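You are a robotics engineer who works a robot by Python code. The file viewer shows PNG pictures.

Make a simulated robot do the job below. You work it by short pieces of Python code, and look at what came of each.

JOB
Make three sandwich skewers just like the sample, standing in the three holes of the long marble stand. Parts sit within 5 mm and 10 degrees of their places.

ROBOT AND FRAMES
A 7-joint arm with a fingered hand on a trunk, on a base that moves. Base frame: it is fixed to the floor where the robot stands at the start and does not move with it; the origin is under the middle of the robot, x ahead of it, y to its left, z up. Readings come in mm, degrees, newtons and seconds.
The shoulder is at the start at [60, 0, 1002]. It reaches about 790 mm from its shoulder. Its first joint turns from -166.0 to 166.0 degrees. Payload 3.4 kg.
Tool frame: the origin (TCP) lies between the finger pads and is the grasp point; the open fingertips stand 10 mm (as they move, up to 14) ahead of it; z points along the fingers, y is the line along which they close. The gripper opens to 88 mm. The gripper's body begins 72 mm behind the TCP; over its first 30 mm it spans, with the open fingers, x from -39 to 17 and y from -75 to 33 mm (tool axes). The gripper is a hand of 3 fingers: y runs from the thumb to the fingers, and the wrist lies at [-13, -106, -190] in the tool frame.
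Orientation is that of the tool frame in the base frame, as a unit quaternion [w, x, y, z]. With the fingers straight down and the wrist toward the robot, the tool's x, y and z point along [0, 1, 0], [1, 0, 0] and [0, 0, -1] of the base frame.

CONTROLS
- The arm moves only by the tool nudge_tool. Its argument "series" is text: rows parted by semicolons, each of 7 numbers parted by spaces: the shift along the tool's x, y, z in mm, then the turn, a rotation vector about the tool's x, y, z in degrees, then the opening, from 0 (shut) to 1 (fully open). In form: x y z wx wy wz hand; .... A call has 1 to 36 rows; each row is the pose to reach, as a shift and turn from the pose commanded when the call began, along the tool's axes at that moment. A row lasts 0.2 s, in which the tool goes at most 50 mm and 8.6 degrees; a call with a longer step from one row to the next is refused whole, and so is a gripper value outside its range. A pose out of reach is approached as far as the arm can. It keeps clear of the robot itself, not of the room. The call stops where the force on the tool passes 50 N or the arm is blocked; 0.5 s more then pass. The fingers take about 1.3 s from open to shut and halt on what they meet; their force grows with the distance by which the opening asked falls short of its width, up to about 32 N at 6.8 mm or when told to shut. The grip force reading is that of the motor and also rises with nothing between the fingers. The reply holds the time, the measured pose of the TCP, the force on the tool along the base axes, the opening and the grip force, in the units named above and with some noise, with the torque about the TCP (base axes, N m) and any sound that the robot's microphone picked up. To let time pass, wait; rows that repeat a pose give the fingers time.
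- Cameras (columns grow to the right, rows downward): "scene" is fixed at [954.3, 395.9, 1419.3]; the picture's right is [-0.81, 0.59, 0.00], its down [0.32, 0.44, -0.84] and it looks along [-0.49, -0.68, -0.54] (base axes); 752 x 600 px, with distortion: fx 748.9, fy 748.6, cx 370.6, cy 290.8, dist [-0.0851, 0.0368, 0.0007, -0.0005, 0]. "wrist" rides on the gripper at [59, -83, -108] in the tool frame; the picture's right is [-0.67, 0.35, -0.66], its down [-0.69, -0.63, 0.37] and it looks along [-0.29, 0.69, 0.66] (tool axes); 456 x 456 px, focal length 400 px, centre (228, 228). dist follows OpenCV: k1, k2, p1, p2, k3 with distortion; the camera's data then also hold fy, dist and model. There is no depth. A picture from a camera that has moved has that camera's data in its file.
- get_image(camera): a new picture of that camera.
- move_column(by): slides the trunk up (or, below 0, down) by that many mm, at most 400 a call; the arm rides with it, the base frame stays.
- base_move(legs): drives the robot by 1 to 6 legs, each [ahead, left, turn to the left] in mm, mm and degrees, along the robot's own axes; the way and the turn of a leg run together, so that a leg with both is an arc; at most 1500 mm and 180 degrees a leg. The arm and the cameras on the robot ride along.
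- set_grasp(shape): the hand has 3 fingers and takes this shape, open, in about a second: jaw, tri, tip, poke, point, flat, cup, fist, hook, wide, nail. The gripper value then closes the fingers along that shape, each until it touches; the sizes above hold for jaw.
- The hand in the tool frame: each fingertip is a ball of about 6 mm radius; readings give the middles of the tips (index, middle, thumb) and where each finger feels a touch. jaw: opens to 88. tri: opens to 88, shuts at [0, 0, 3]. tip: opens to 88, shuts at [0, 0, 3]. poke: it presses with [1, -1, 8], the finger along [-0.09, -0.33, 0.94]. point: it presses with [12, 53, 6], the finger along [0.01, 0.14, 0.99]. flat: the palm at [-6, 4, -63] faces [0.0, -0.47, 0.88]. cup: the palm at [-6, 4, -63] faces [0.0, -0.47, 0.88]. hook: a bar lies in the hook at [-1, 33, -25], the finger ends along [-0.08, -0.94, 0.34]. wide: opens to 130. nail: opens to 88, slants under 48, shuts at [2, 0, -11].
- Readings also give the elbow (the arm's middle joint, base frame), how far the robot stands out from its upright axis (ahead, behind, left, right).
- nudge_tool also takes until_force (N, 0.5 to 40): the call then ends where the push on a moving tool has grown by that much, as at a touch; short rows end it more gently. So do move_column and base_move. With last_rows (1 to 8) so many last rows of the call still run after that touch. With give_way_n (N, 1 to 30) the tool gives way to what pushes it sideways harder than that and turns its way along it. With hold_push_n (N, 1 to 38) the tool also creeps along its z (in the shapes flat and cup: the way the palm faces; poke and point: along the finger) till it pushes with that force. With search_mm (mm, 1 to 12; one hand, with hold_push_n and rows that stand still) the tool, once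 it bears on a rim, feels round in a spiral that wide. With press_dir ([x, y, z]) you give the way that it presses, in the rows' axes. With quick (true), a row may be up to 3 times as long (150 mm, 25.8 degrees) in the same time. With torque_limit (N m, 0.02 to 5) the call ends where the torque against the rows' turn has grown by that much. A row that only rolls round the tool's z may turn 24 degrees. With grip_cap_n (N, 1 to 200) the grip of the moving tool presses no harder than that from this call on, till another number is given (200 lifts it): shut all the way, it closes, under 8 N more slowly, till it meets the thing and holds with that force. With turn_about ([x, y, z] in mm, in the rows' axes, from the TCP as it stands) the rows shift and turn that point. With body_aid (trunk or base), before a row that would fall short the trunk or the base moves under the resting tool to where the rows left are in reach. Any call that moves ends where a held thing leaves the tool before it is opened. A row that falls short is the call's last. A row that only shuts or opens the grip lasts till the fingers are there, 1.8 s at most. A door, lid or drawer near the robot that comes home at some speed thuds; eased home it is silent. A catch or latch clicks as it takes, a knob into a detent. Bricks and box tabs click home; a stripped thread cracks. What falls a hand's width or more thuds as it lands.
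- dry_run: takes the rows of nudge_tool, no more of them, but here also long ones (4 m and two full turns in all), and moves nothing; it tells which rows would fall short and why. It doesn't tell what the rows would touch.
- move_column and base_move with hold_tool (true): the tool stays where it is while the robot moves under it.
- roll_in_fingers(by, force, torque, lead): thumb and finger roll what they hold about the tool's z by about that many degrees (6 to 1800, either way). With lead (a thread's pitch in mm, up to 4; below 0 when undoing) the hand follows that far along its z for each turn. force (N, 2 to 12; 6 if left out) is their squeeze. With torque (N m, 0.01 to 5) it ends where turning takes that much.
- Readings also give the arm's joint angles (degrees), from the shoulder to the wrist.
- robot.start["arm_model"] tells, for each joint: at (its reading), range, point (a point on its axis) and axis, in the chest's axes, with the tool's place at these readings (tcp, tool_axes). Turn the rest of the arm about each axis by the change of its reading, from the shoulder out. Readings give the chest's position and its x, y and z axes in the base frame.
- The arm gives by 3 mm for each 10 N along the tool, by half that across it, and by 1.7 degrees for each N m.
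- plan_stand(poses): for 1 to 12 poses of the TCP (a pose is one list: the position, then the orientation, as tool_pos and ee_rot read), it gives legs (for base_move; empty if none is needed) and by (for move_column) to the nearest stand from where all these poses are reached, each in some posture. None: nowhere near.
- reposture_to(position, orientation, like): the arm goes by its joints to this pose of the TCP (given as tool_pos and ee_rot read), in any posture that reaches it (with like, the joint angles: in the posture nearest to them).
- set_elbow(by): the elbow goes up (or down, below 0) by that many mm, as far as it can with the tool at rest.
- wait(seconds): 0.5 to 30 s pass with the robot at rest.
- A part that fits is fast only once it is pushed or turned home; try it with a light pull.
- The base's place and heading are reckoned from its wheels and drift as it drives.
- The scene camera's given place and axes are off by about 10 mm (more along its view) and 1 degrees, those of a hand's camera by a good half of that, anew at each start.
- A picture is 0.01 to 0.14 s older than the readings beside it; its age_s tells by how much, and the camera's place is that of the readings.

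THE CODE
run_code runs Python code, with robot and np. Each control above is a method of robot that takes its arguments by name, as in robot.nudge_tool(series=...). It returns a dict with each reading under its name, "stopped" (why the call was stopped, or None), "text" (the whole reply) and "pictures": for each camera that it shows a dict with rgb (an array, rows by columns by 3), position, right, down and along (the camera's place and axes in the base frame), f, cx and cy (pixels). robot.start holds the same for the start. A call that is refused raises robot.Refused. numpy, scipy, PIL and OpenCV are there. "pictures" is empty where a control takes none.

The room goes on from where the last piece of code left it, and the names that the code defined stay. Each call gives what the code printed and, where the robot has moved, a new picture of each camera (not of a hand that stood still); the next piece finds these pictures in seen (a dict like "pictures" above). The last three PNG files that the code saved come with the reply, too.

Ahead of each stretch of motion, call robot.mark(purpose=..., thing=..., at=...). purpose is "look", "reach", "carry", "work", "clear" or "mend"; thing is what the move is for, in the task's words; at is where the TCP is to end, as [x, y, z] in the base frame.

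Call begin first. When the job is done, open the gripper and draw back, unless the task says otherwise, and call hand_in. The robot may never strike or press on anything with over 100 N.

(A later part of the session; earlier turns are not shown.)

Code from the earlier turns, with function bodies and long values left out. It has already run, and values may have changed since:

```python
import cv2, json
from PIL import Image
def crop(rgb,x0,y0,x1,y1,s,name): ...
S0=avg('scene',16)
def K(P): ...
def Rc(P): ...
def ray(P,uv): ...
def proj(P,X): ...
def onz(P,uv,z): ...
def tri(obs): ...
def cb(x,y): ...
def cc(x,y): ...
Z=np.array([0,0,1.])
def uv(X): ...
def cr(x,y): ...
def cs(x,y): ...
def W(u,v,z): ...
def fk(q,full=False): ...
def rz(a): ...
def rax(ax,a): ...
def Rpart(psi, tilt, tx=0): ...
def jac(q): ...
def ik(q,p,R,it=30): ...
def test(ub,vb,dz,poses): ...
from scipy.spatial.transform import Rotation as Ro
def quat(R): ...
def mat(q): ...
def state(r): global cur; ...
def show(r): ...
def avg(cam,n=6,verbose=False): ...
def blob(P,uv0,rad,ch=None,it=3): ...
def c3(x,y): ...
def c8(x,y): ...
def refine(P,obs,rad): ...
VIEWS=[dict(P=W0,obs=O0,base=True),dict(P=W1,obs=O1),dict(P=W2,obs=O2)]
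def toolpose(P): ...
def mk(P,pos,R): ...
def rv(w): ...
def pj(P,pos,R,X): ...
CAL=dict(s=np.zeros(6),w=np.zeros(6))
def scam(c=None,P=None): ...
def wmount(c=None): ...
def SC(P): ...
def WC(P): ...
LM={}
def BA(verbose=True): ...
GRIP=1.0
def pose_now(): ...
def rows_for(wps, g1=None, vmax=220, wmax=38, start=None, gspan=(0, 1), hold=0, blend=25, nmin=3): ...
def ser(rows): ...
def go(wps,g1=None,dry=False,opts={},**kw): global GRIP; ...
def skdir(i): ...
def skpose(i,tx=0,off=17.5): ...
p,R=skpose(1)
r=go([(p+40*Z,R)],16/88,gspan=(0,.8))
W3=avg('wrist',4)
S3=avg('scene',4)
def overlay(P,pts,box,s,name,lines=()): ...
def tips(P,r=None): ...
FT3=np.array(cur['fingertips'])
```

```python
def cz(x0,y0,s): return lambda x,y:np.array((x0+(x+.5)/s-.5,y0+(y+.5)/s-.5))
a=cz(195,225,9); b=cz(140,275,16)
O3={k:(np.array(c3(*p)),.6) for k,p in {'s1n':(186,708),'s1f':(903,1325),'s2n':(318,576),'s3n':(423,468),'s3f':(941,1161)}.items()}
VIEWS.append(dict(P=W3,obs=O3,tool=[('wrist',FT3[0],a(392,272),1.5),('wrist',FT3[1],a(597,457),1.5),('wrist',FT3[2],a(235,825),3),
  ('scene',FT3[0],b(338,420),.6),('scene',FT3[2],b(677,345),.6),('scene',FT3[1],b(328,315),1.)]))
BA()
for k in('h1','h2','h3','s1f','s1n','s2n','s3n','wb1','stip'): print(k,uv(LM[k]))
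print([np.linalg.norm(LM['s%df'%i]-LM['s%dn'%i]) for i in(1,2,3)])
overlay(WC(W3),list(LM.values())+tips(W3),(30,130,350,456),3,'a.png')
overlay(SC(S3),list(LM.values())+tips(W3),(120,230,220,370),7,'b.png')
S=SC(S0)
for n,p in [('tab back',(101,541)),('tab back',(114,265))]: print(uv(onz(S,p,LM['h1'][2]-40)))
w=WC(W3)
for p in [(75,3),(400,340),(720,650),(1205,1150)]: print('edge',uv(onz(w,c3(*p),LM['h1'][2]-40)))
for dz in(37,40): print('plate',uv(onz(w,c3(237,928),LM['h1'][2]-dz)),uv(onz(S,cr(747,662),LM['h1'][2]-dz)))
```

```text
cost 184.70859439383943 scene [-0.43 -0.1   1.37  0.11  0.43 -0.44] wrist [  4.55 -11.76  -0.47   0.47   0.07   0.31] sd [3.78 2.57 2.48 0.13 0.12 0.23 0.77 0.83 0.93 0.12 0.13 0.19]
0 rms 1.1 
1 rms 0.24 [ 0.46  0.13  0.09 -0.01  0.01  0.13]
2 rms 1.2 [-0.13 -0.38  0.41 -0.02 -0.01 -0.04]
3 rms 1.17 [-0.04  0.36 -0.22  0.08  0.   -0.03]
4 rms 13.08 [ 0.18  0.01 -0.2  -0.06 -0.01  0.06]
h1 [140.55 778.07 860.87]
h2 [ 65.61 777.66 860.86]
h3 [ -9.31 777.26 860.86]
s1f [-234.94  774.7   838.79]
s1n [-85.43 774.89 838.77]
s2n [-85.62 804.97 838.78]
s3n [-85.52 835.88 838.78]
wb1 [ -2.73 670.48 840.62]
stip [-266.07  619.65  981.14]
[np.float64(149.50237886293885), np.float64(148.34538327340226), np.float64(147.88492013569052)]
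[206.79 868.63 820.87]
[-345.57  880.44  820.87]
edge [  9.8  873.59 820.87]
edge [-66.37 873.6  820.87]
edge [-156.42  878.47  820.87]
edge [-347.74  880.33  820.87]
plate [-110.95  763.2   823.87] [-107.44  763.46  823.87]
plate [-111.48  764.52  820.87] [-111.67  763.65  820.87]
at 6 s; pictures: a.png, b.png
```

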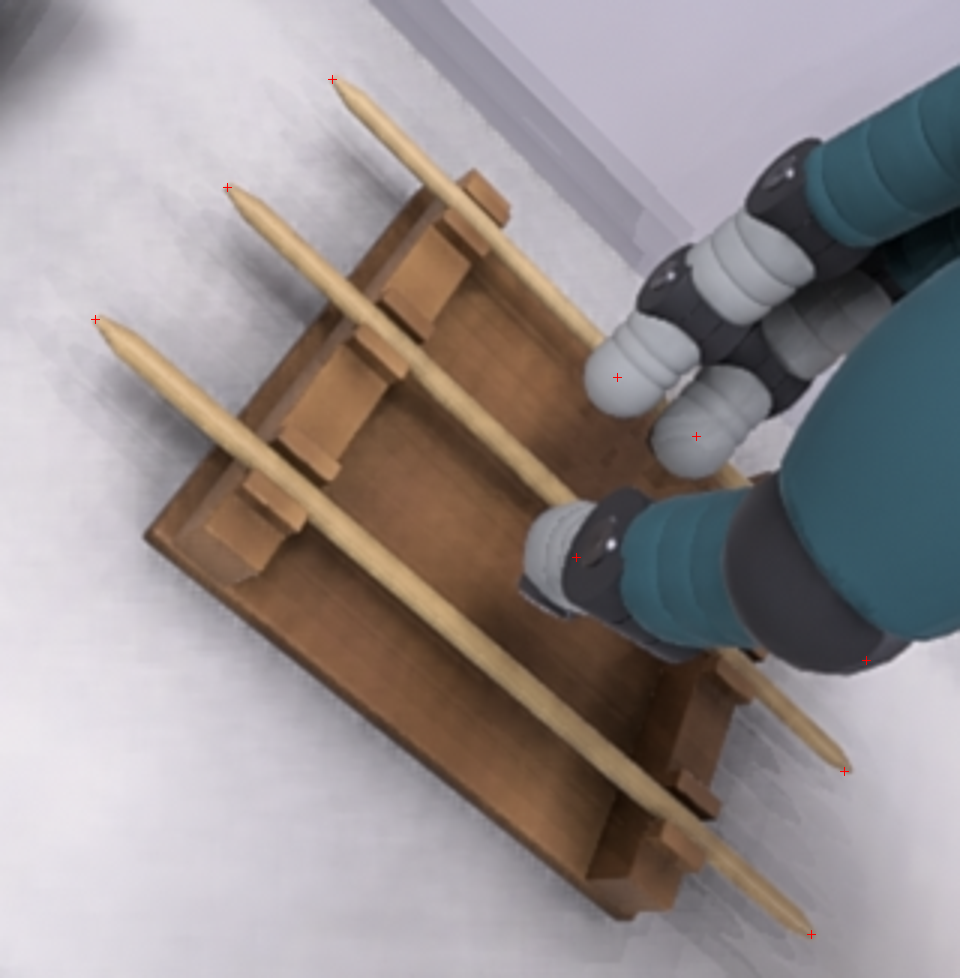

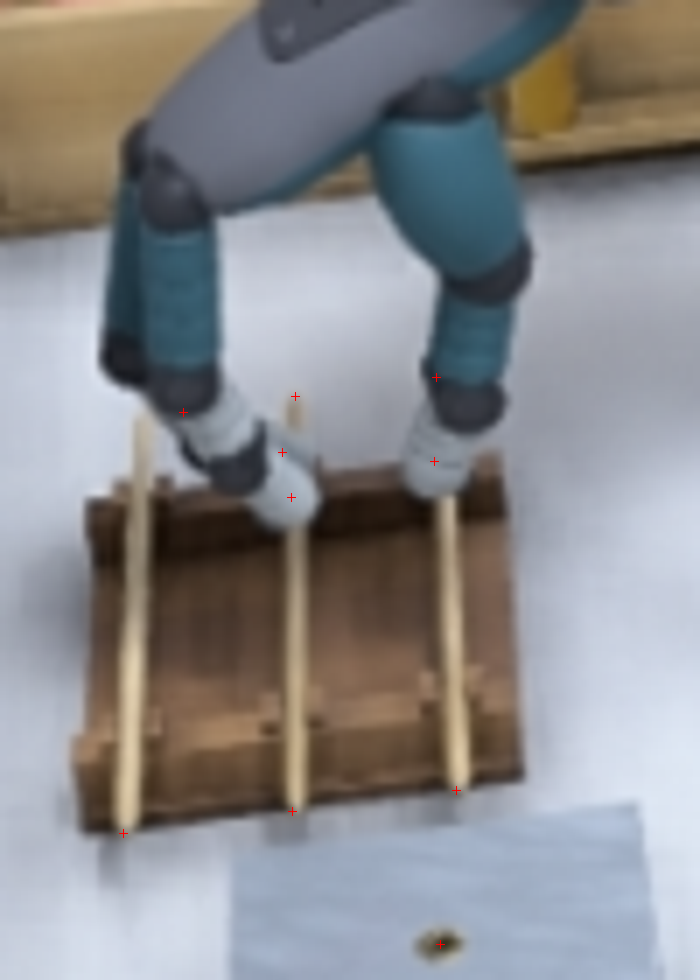

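```python
O3['s2f']=O3.pop('s3f'); del LM['s3f']
BA()
for k in('h1','h2','h3','s1f','s1n','s2f','s2n','s3f','s3n','wb1','stip'): print(k,uv(LM[k]))
print([np.linalg.norm(LM['s%df'%i]-LM['s%dn'%i]) for i in(1,2,3)])
p,R=skpose(1); p3,R3=toolpose(W3); print('skewer in tool',R3.T@(p-p3))
overlay(WC(W3),list(LM.values())+tips(W3),(30,130,350,456),3,'a.png');
```

```text
cost 16.621012132846815 scene [-0.16 -0.74  1.89  0.14  0.43 -0.45] wrist [  4.62 -11.92  -0.1    0.39   0.11   0.34] sd [3.75 2.46 2.44 0.12 0.12 0.23 0.76 0.79 0.88 0.12 0.13 0.19]
0 rms 0.32 
1 rms 0.25 [ 0.52 -0.44  0.12 -0.02  0.02  0.2 ]
2 rms 0.46 [-0.2  -0.37  0.49 -0.05 -0.   -0.01]
3 rms 0.16 [ 0.    0.36 -0.13  0.04  0.    0.01]
4 rms 0.49 [ 0.19  0.01 -0.37  0.02 -0.01 -0.01]
h1 [140.61 778.3  861.26]
h2 [ 65.69 777.88 861.25]
h3 [ -9.2  777.46 861.24]
s1f [-233.87  774.12  839.27]
s1n [-85.21 774.61 839.26]
s2f [-234.11  803.94  839.27]
s2n [-85.44 804.61 839.26]
s3f [-233.74  834.95  839.27]
s3n [-85.39 835.48 839.26]
wb1 [ -2.62 670.71 840.95]
stip [-265.9   619.8   981.17]
[np.float64(148.66013905710938), np.float64(148.6665203517249), np.float64(148.35715786290748)]
skewer in tool [  3.16 -13.38  37.62]
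at 6 s; pictures: a.png
```

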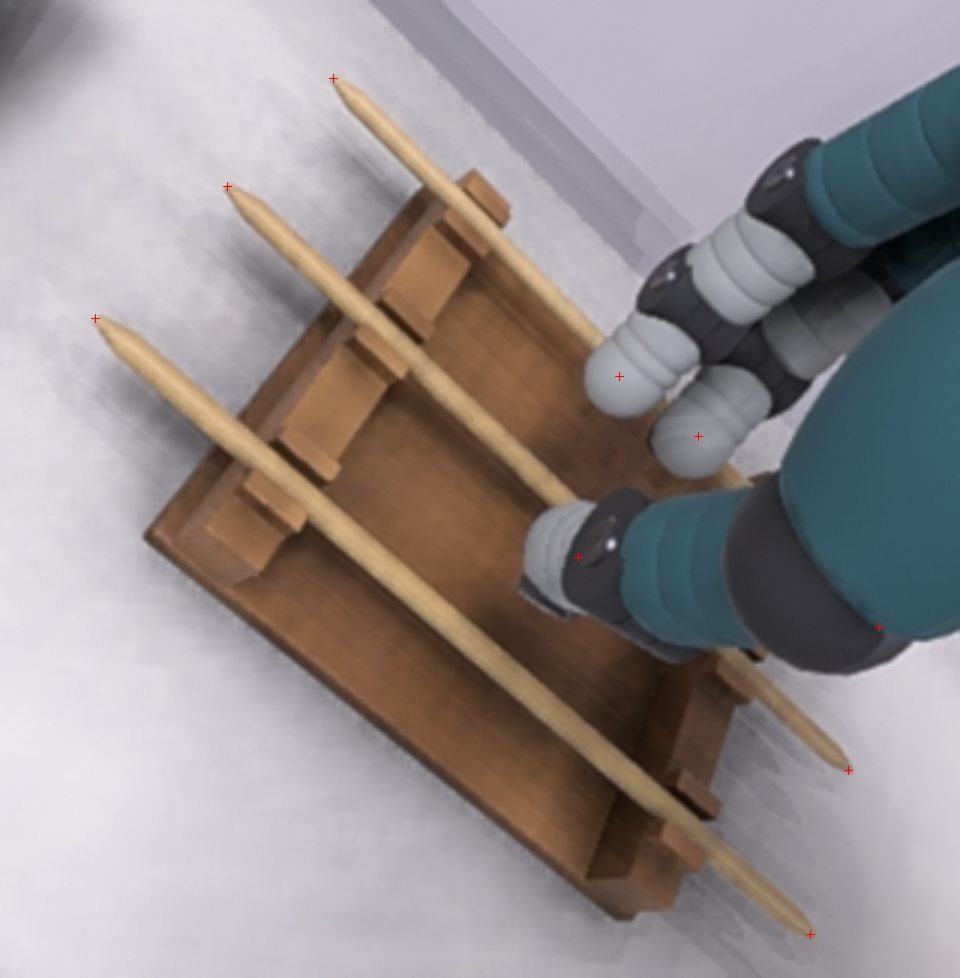

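```python
p,R=skpose(1,-10); pg=p-R@np.array([0,0,2.4])
robot.mark(purpose='reach',thing='first skewer',at=list(pg))
r=go([(pg+16*Z,R),(pg,R)],vmax=70,wmax=20,blend=8,hold=1); print(r['fingertips'])
W4=avg('wrist',3); S4=avg('scene',3)
p4,R4=toolpose(W4); print('skewer in tool',R4.T@(p-p4))
overlay(WC(W4),list(LM.values())+tips(W4),(0,100,400,456),3,'a.png');
overlay(SC(S4),list(LM.values())+tips(W4),(120,260,220,370),8,'b.png');
```

```text
stopped None t 8.0 uvz [-141.7  772.8  841.8] F [-0.1, 0.0, 0.2] w 15.5 gf 0.1 q [27.4, 30.4, 8.1, 88.8, 35.7, 19.9, -50.7]
   err [ 1.2 -0.9  1.1] [ 0.04 -0.1   0.15] n 7
[[5.9, 12.3, 3.3], [-8.9, 13.8, 2.1], [0.2, -14.9, 2.8]]
skewer in tool [-1.18  0.69  3.59]
at 8 s; pictures: scene, wrist, a.png, b.png
```

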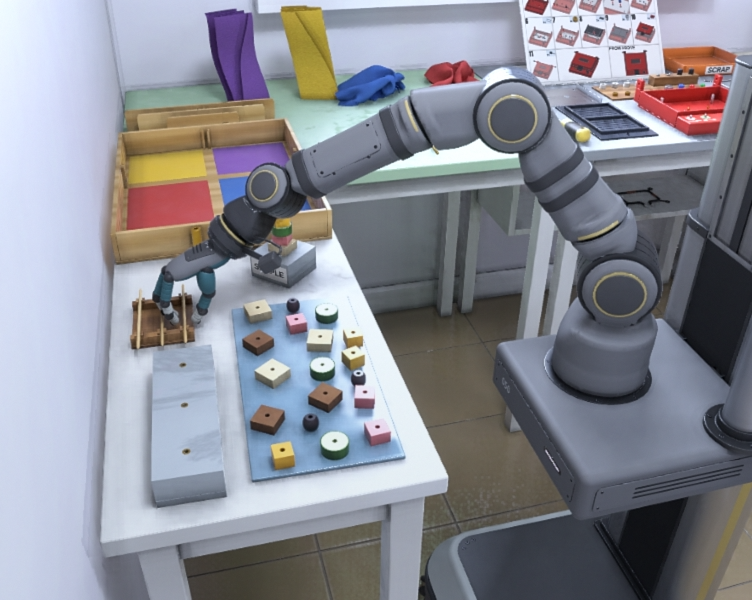

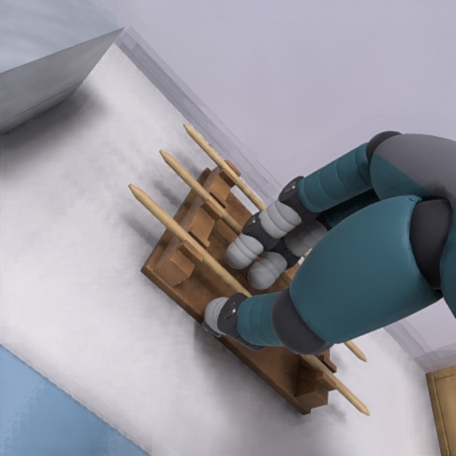

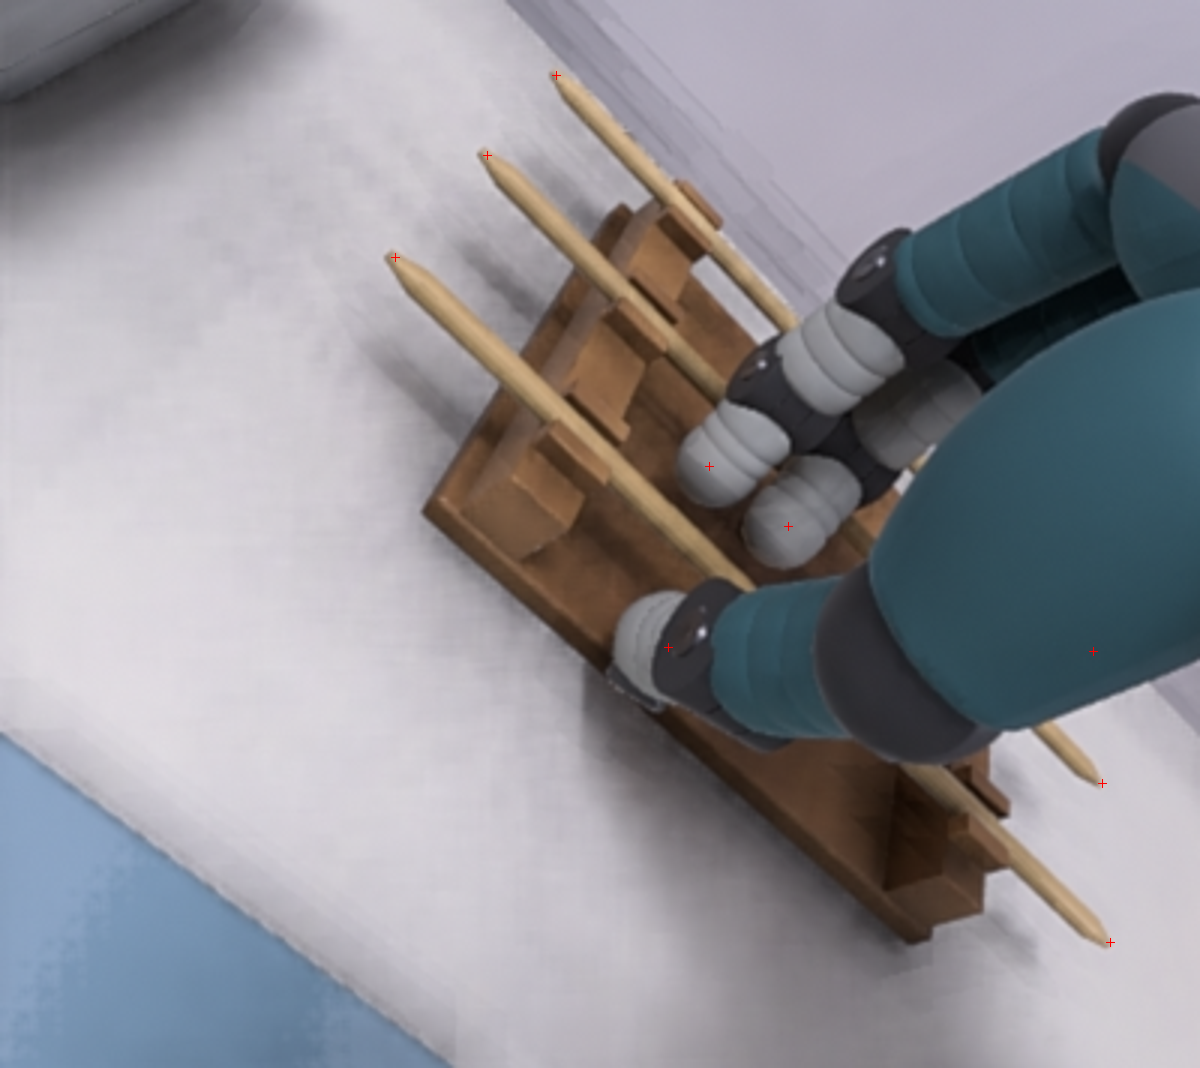

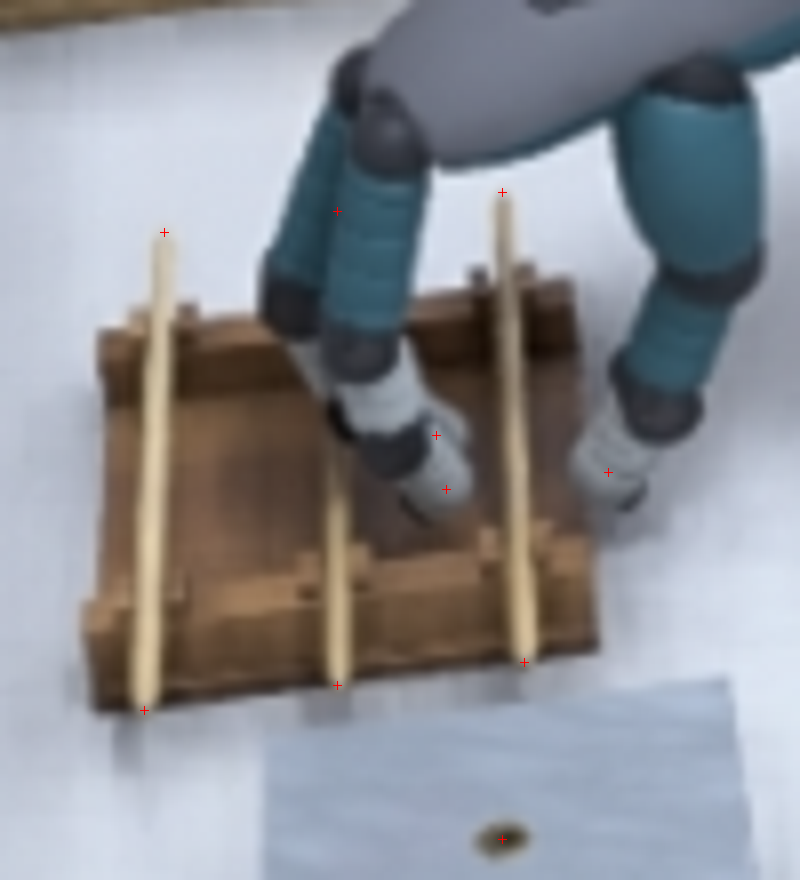

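```python
a=cz(0,100,3); b=cz(120,260,8)
VIEWS.append(dict(P=W4,obs={k:(a(*p),.6) for k,p in {'s1n':(388,254),'s1f':(1109,945),'s2n':(482,150),'s2f':(1101,783),'s3n':(552,71)}.items()},tool=[('scene',FT3[0],b(441,489),.7),('scene',FT3[2],b(606,472),.7)]))
BA(False); print(CAL,VIEWS[-1]['d'])
p,R=skpose(1,-10); p4,R4=toolpose(W4); p4=p4+VIEWS[-1]['d'][:3]; e=R4.T@(p-p4); print('skewer in tool',e)
d=[0,e[1],e[2]-2.4]
r=state(robot.nudge_tool(series=ser([d+[0,0,0,GRIP],d+[0,0,0,0],d+[0,0,0,0]]),grip_cap_n=12)); GRIP=0; print(r['text'])
```

```text
{'s': array([-0.41, -0.85,  1.34,  0.13,  0.46, -0.44]), 'w': array([  4.41, -11.85,  -0.13,   0.42,   0.15,   0.31])} [ 0.16 -0.5  -0.14  0.    0.01  0.  ]
skewer in tool [-0.39 -0.    3.21]
time_s: 9.5
tool_pos: [657.0, -428.1, 840.9]
ee_rot: [0.073, 0.83, 0.551, 0.049]
wrist_force: [0.3, 0.3, -0.9]
mean force: [0.28, -0.14, 0.23]
moment: [-0.02, 0.03, 0.0]
width: 1.5
gripper_force: 11.7
shape: jaw
fingertips: [[3.1, 5.2, 1.8], [-9.4, 3.6, 1.6], [-1.2, -0.2, -0.1]]
joint angles: [27.5, 30.4, 8.2, 88.9, 35.8, 19.8, -50.8]
elbow: [306.8, -196.3, 1130.1]
joints allow a turn about the tool's z of: [110.0, -70.0]
trunk travel left (down, up): [-395.0, 195.0]
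robot x, y, heading: [148.2, -57.6, -22.2]
stands out: [652.0, 273.0, 279.0, 268.0]
chest position: [143.2, -56.5, 920.6]
chest axes: [[0.9261, -0.3772, 0.0001], [0.3772, 0.9261, -0.0002], [0.0, 0.0002, 1.0]]
at 10 s; pictures: scene, wrist
```

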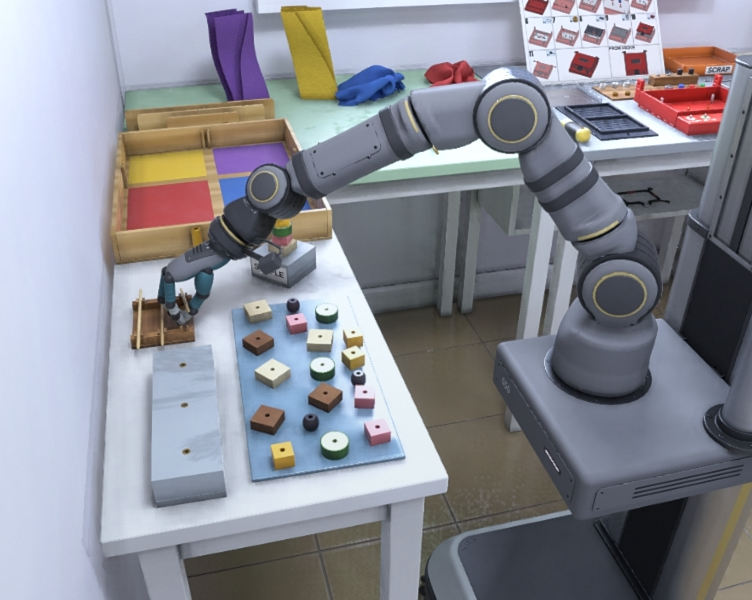

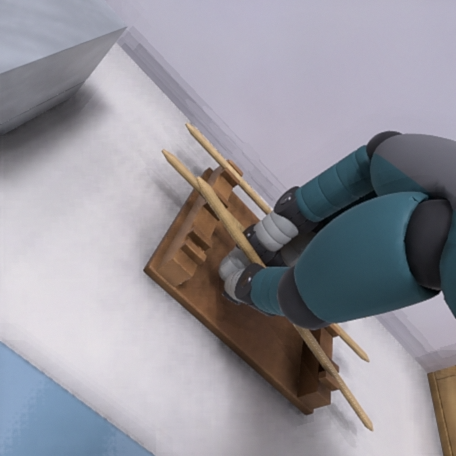

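```python
W5=avg('wrist',4); S5=avg('scene',6)
overlay(WC(W5),tips(W5),(130,130,400,456),4,'a.png');
overlay(SC(S5),tips(W5),(125,270,225,360),10,'b.png');
print([k for k in cur if k not in('text','pictures')])
```

```text
['stopped', 'time_s', 'tool_pos', 'ee_rot', 'wrist_force', 'mean force', 'moment', 'width', 'gripper_force', 'shape', 'fingertips', 'joint angles', 'elbow', "joints allow a turn about the tool's z of", 'trunk travel left (down, up)', 'robot x, y, heading', 'stands out', 'chest position', 'chest axes']
at 10 s; pictures: a.png, b.png
```

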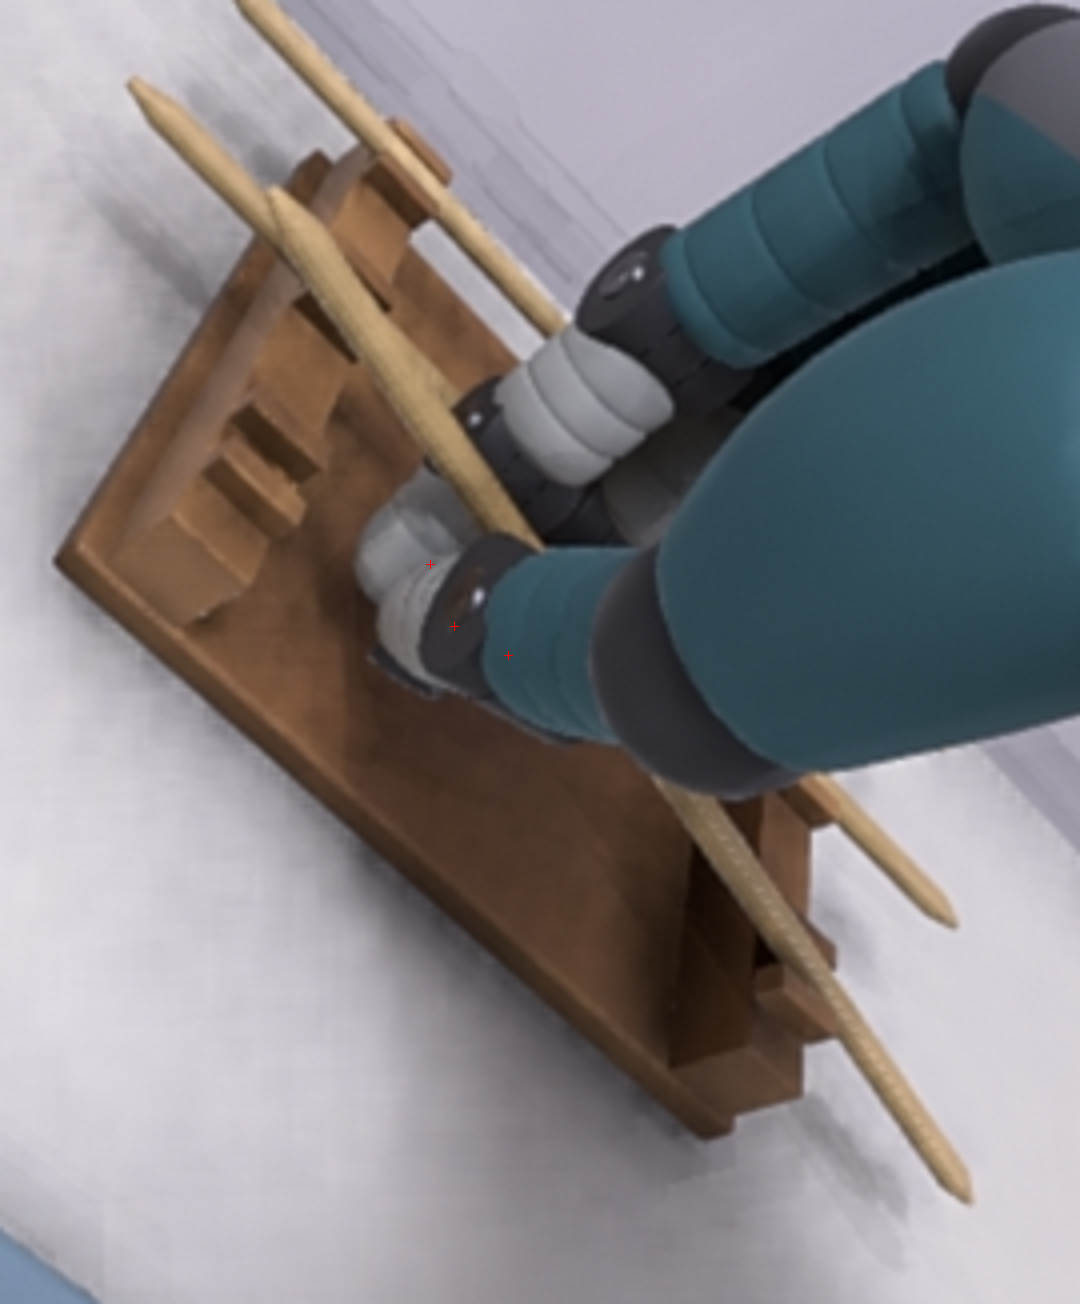

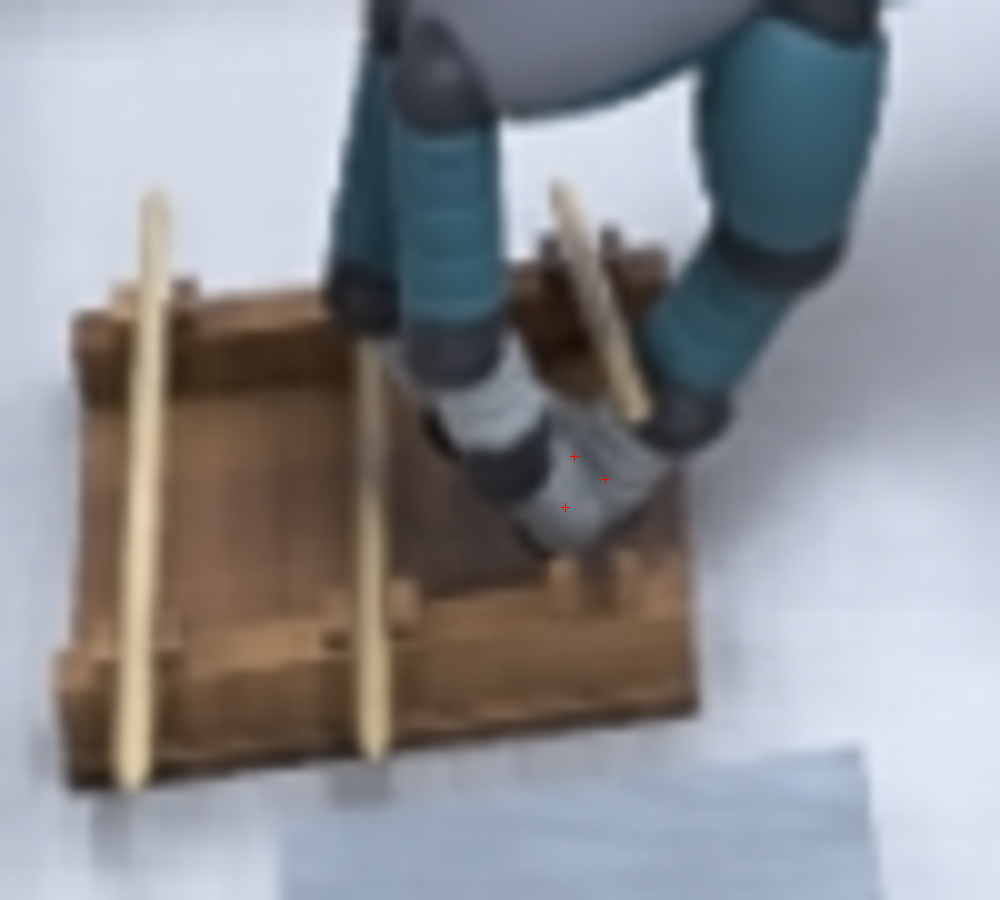

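```python
a=cz(130,130,4); b=cz(125,270,10)
n,e1=tri([(WC(W5),a(271,188)),(SC(S5),b(640,422))]); f,e2=tri([(WC(W5),a(969,1202)),(SC(S5),b(556,177))])
print(uv(n),e1,uv(f),e2,np.linalg.norm(n-f))
for u in(-118,-141,-202):
    s=(u-uv(f)[0])/(uv(n)[0]-uv(f)[0]); print(uv(f+s*(n-f)))
p5,R5=toolpose(W5); print(uv(p5),[uv(t) for t in tips(W5)])
print(R5.T@(n-p5),R5.T@(f-p5))
```

```text
[-97.59 762.7  871.99] [5.242998988452802, 5.242998988452704] [-251.48  778.6   824.57] [1.6697021733734505, 1.6697021733734005] 161.8128834414893
[-118.    764.81  865.7 ]
[-141.    767.18  858.62]
[-202.    773.49  839.82]
[-140.43  772.7   840.33] [array([-137.33,  778.13,  839.46]), array([-149.83,  776.52,  839.34]), array([-141.63,  772.49,  840.39])]
[ 42.94  -4.43 -32.78] [-111.09    3.22   16.2 ]
at 10 s; pictures: none, as the robot has not moved
```

```python
def line2(Pa,a1,a2,Pb,b1,b2):
    na=np.cross(ray(Pa,a1),ray(Pa,a2)); nb=np.cross(ray(Pb,b1),ray(Pb,b2)); na/=np.linalg.norm(na); nb/=np.linalg.norm(nb)
    d=np.cross(na,nb); print('angle',np.degrees(np.arcsin(np.linalg.norm(d)))); d/=np.linalg.norm(d)
    X=np.linalg.solve([na,nb,d],[na@Pa['position'],nb@Pb['position'],0])
    def on(P,px):
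        r=ray(P,px); s=np.linalg.lstsq(np.c_[d,-r],P['position']-X,rcond=None)[0]; return X+s[0]*d
    return [on(Pa,a1),on(Pa,a2),on(Pb,b1),on(Pb,b2)]
for X in line2(WC(W5),a(271,188),a(969,1202),SC(S5),b(640,422),b(556,177)): print(uv(X))
W5b=avg('wrist',2); S5b=avg('scene',6)
print(np.abs(W5b['rgb'].astype(int)-W5['rgb']).max(),W5b['position'],W5['position'],W4['position'])
overlay(SC(S5b),[onz(WC(W5),a(271,188),z) for z in(850,860,870,880)]+[onz(WC(W5),a(969,1202),z) for z in(825,830,835,840)],(155,270,215,340),14,'b.png');
```

```text
angle 70.18797697874288
[-95.39 762.65 866.64]
[-253.52  779.38  825.29]
[-127.37  766.04  858.28]
[-242.19  778.18  828.25]
17 [ 587.9 -335.5  932.6] [ 587.9 -335.5  932.6] [ 588.  -335.8  934.6]
at 10 s; pictures: b.png
```

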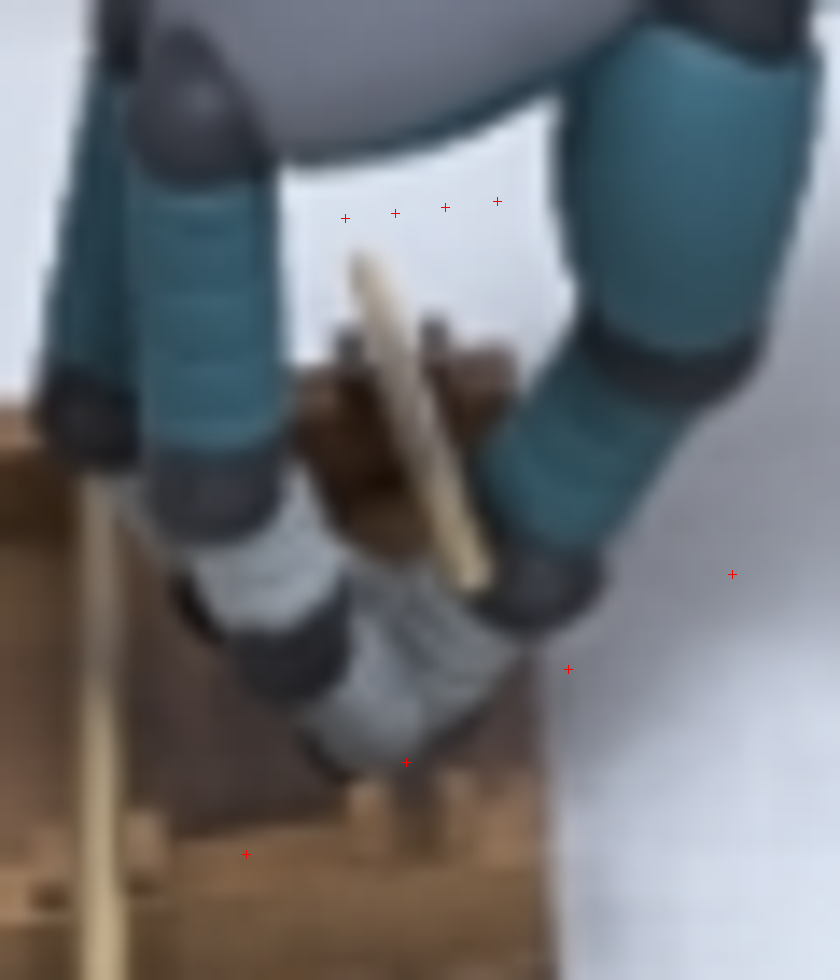

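```python
print(W5b['age_s'],S5b['age_s'])
r=state(robot.wait(seconds=0.5)); print(r['text'])
W6=avg('wrist',3); S6=avg('scene',5)
overlay(WC(W6),tips(W6),(100,110,400,456),3,'a.png');
overlay(SC(S6),tips(W6),(125,270,225,360),10,'b.png');
```

```text
0.028 0.06
time_s: 10.1
tool_pos: [657.0, -428.1, 841.0]
ee_rot: [0.073, 0.83, 0.551, 0.049]
wrist_force: [-0.4, 0.0, 0.2]
mean force: [-0.25, -0.04, -0.02]
moment: [0.04, 0.01, 0.02]
width: 0.0
gripper_force: 12.5
shape: jaw
fingertips: [[4.9, 5.2, 3.6], [-10.3, 5.0, 2.6], [-0.8, 1.1, 1.5]]
joint angles: [27.5, 30.4, 8.2, 88.9, 35.8, 19.8, -50.8]
elbow: [306.8, -196.3, 1130.1]
trunk travel left (down, up): [-395.0, 195.0]
robot x, y, heading: [148.2, -57.6, -22.2]
stands out: [652.0, 273.0, 279.0, 268.0]
chest position: [143.2, -56.5, 920.6]
chest axes: [[0.9261, -0.3772, 0.0001], [0.3772, 0.9261, -0.0002], [0.0, 0.0002, 1.0]]
at 10 s; pictures: scene, wrist, a.png, b.png
```

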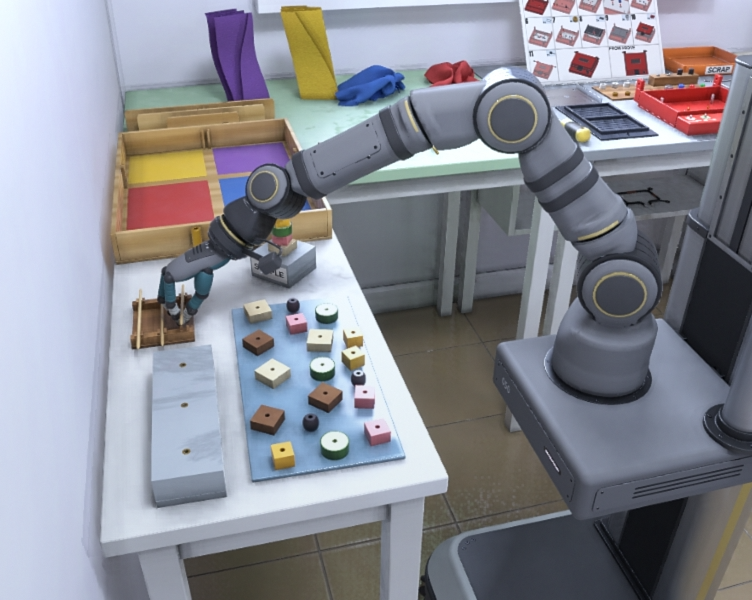

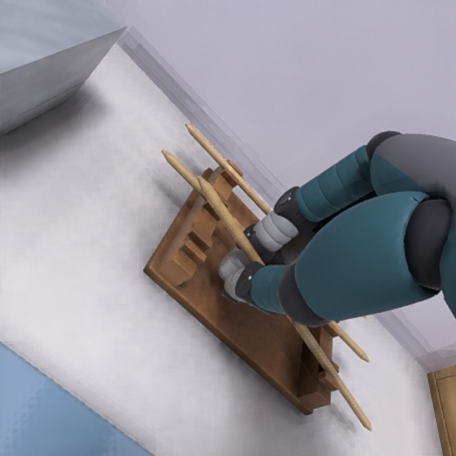

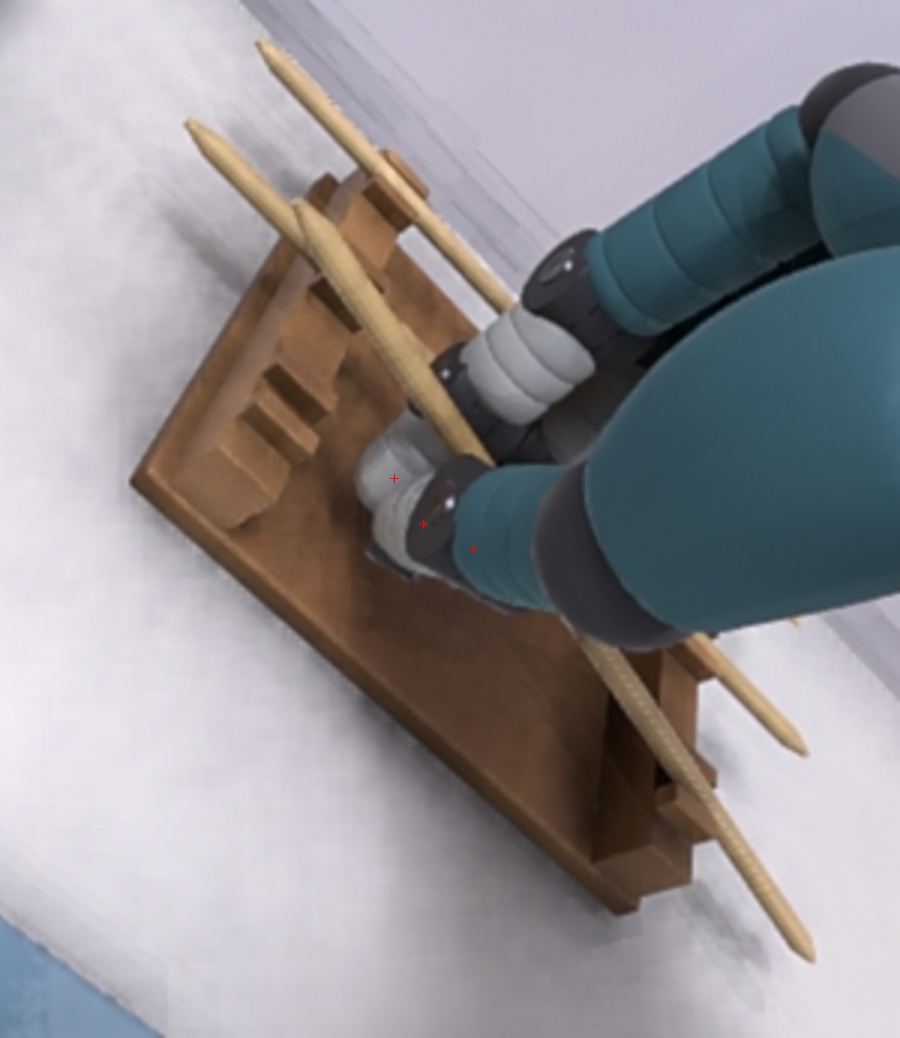

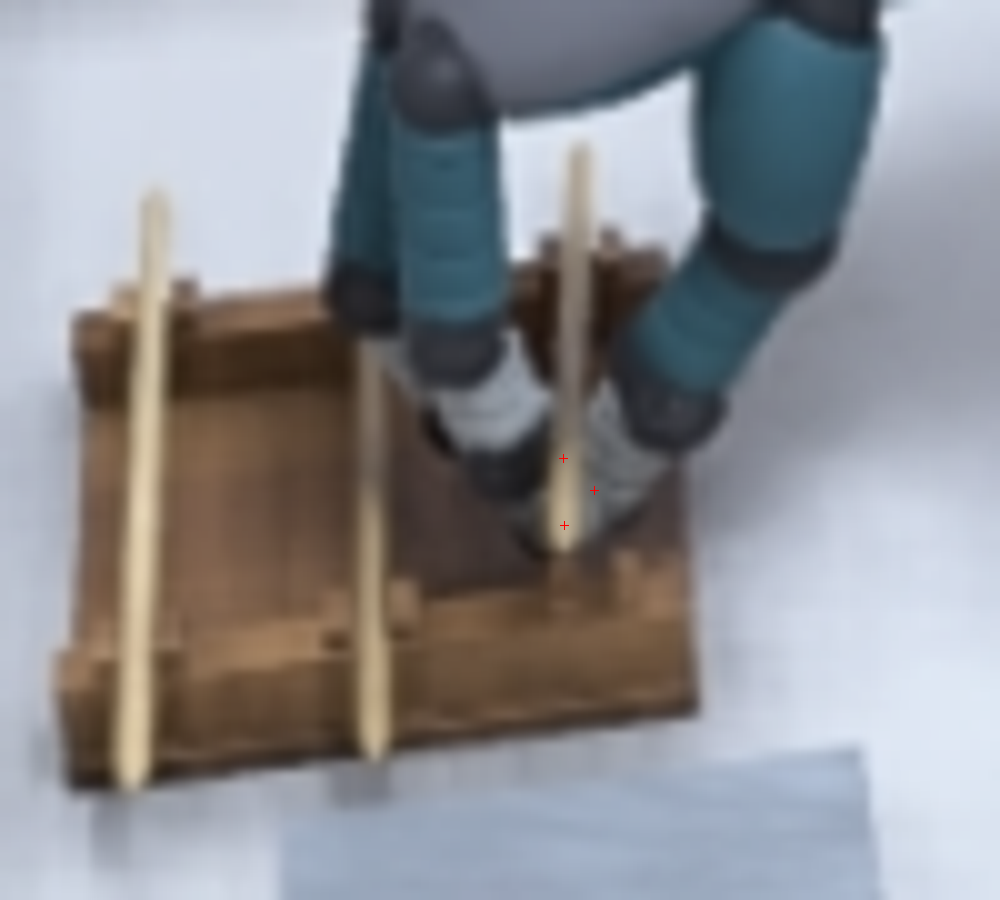

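```python
a=cz(100,110,3); b=cz(125,270,10)
n,e1=tri([(WC(W6),a(295,199)),(SC(S6),b(562,552))]); f,e2=tri([(WC(W6),a(812,961)),(SC(S6),b(581,142))])
print(uv(n),e1,uv(f),e2,np.linalg.norm(n-f))
for u in(-118,-141,-202):
    s=(u-uv(f)[0])/(uv(n)[0]-uv(f)[0]); print(uv(f+s*(n-f)))
p5,R5=toolpose(W6); print(uv(p5),[uv(t) for t in tips(W6)])
print(R5.T@(n-p5),R5.T@(f-p5))
for nm,pw,ps in [('near guide thumb side',(262,405),(625,556)),('near guide wall side',(275,368),(565,563))]:
    print(nm,uv(onz(WC(W6),a(*pw),840.5)),uv(onz(SC(S6),b(*ps),840.5)))
```

```text
[-97.99 776.92 858.51] [0.2899724426813711, 0.28997244268141686] [-245.76  774.02  830.44] [1.0170639442314742, 1.0170639442315694] 150.4427001701454
[-118.    776.53  854.71]
[-141.    776.08  850.34]
[-202.    774.88  838.75]
[-140.44  772.72  840.45] [array([-135.54,  778.47,  837.82]), array([-150.74,  778.09,  838.72]), array([-141.24,  774.06,  839.16])]
[ 42.51   7.21 -16.92] [-105.35   -0.33    9.76]
near guide thumb side [-112.87  767.5   840.5 ] [-122.27  770.37  840.5 ]
near guide wall side [-112.14  774.36  840.5 ] [-122.39  778.34  840.5 ]
at 10 s; pictures: none, as the robot has not moved
```

```python
robot.mark(purpose='mend',thing='first skewer',at=list(p5+1.5*Z))
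rows=[[0,.2,0,0,0,0,3.2/88],[0,.4,0,0,0,0,6.4/88],[0,.6,-.4,0,0,0,9.6/88],[0,.7,-.9,0,0,0,12.8/88],[0,.7,-1.4,0,0,0,12.8/88],[0,.7,-1.4,0,0,0,12.8/88]]
r=state(robot.nudge_tool(series=ser(rows))); GRIP=12.8/88; show(r); print(r['fingertips'])
W7=avg('wrist',3); S7=avg('scene',5)
overlay(WC(W7),tips(W7)+list(LM.values()),(100,110,400,456),3,'a.png');
overlay(SC(S7),tips(W7)+list(LM.values()),(125,270,225,360),10,'b.png');
p7,R7=toolpose(W7); print(R7.T@(skpose(1)[0]-p7))
```

```text
stopped None t 11.9 uvz [-142.8  773.7  841. ] F [-0.5, 0.2, -0.2] w 12.6 gf 0.0 q [27.3, 30.8, 8.0, 88.2, 35.6, 20.1, -50.5]
[[4.6, 12.8, 3.3], [-8.9, 13.0, 2.8], [0.0, -12.9, 1.7]]
[ 0.46 -0.7   2.1 ]
at 12 s; pictures: scene, wrist, a.png, b.png
```

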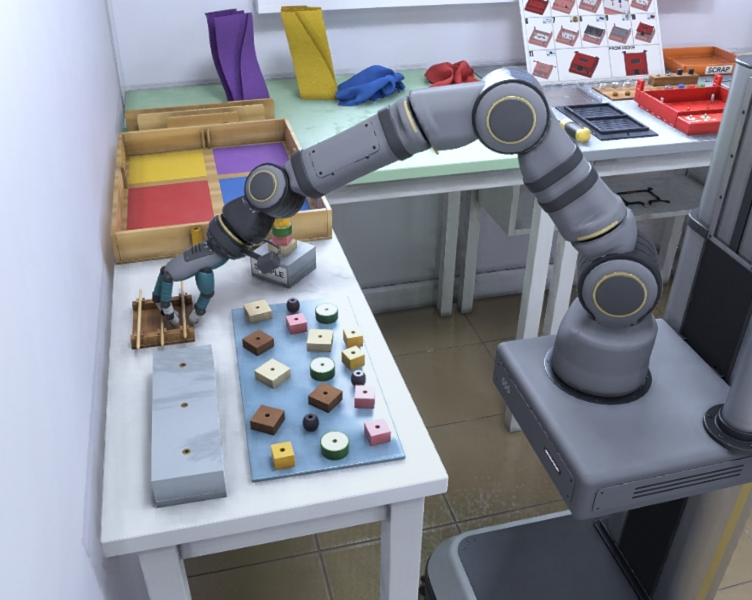

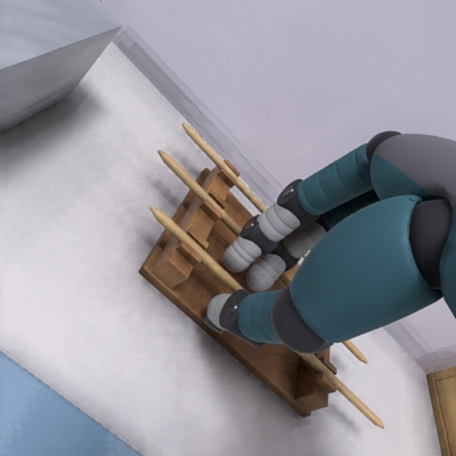

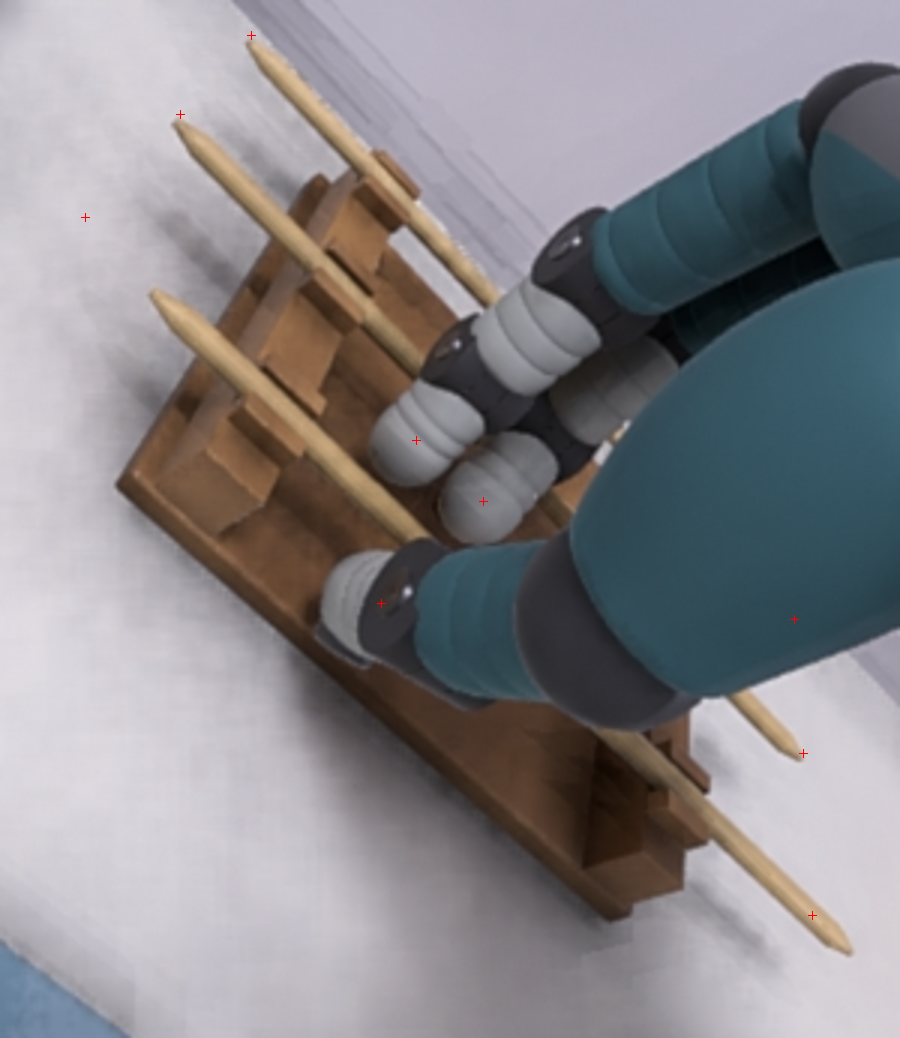

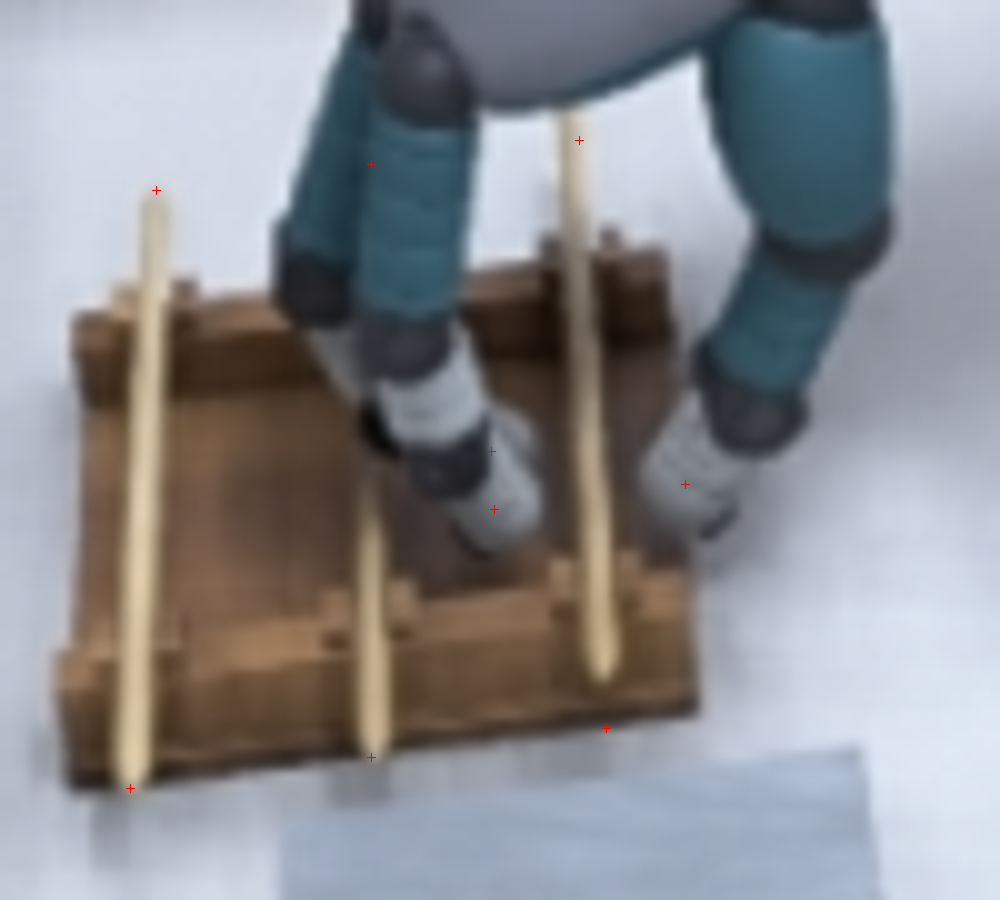

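```python
def bilin(img,P):
    P=np.asarray(P,np.float32); sh=P.shape[:-1]; Q=P.reshape(1,-1,2)
    out=np.concatenate([cv2.remap(img.astype(np.float32),Q[:,i:i+30000,0].copy(),Q[:,i:i+30000,1].copy(),cv2.INTER_CUBIC,borderMode=cv2.BORDER_REPLICATE)[0] for i in range(0,Q.shape[1],30000)])
    return out.reshape(sh+img.shape[2:])
a=cz(100,110,3); b=cz(125,270,10)
FT=np.array(cur['fingertips'])
VIEWS.append(dict(P=W7,obs={k:(a(*p),.6) for k,p in {'s2n':(175,121),'s2f':(801,759),'s3n':(248,41)}.items()},tool=[('scene',FT[0],b(497,512),.7),('scene',FT[2],b(683,484),.7),('wrist',FT[0],a(413,446),1.5),('wrist',FT[1],a(481,503),1.5)]))
BA(); 
def vpose(v):
    p,R=toolpose(v['P']); return p+v['d'][:3],rv(v['d'][3:])@R
def VC(v):
    p,R=vpose(v); a,B=wmount(); return mk(v['P'],p+R@a,R@B)
v=VIEWS[-1]; p7,R7=vpose(v); zs=LM['s2n'][2]
n=onz(VC(v),a(152,291),zs); f=onz(VC(v),a(851,952),zs); print(uv(n),uv(f),np.linalg.norm(n-f),uv(onz(SC(S7),b(604,683),zs)),uv(onz(SC(S7),b(568,115),zs)))
print(R7.T@(n-p7),R7.T@(f-p7),uv(p7))
```

```text
cost 21.621161188396698 scene [ 0.17 -0.97  1.16  0.13  0.47 -0.47] wrist [  4.5  -11.52  -0.42   0.46   0.16   0.34] sd [3.48 2.2  2.31 0.12 0.12 0.21 0.61 0.64 0.72 0.1  0.11 0.16]
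0 rms 0.31 
1 rms 0.25 [ 0.6  -0.42  0.33 -0.02  0.    0.19]
2 rms 0.49 [-0.18 -0.38  0.48 -0.06 -0.   -0.01]
3 rms 0.17 [-0.04  0.43 -0.14  0.04  0.    0.01]
4 rms 0.55 [-0.15  0.47 -0.45  0.02 -0.   -0.01]
5 rms 0.3 [-0.04 -0.5  -0.4  -0.    0.01  0.  ]
6 rms 0.46 [ 0.43 -0.01  0.44  0.01 -0.02  0.  ]
[-96.22 774.53 839.25] [-245.28  775.3   839.25] 149.0632889698889 [-95.16 774.2  839.25] [-241.28  775.05  839.25]
[45.74 -0.68  2.73] [-103.32    0.08    2.69] [-141.96  774.74  842.  ]
at 12 s; pictures: none, as the robot has not moved
```

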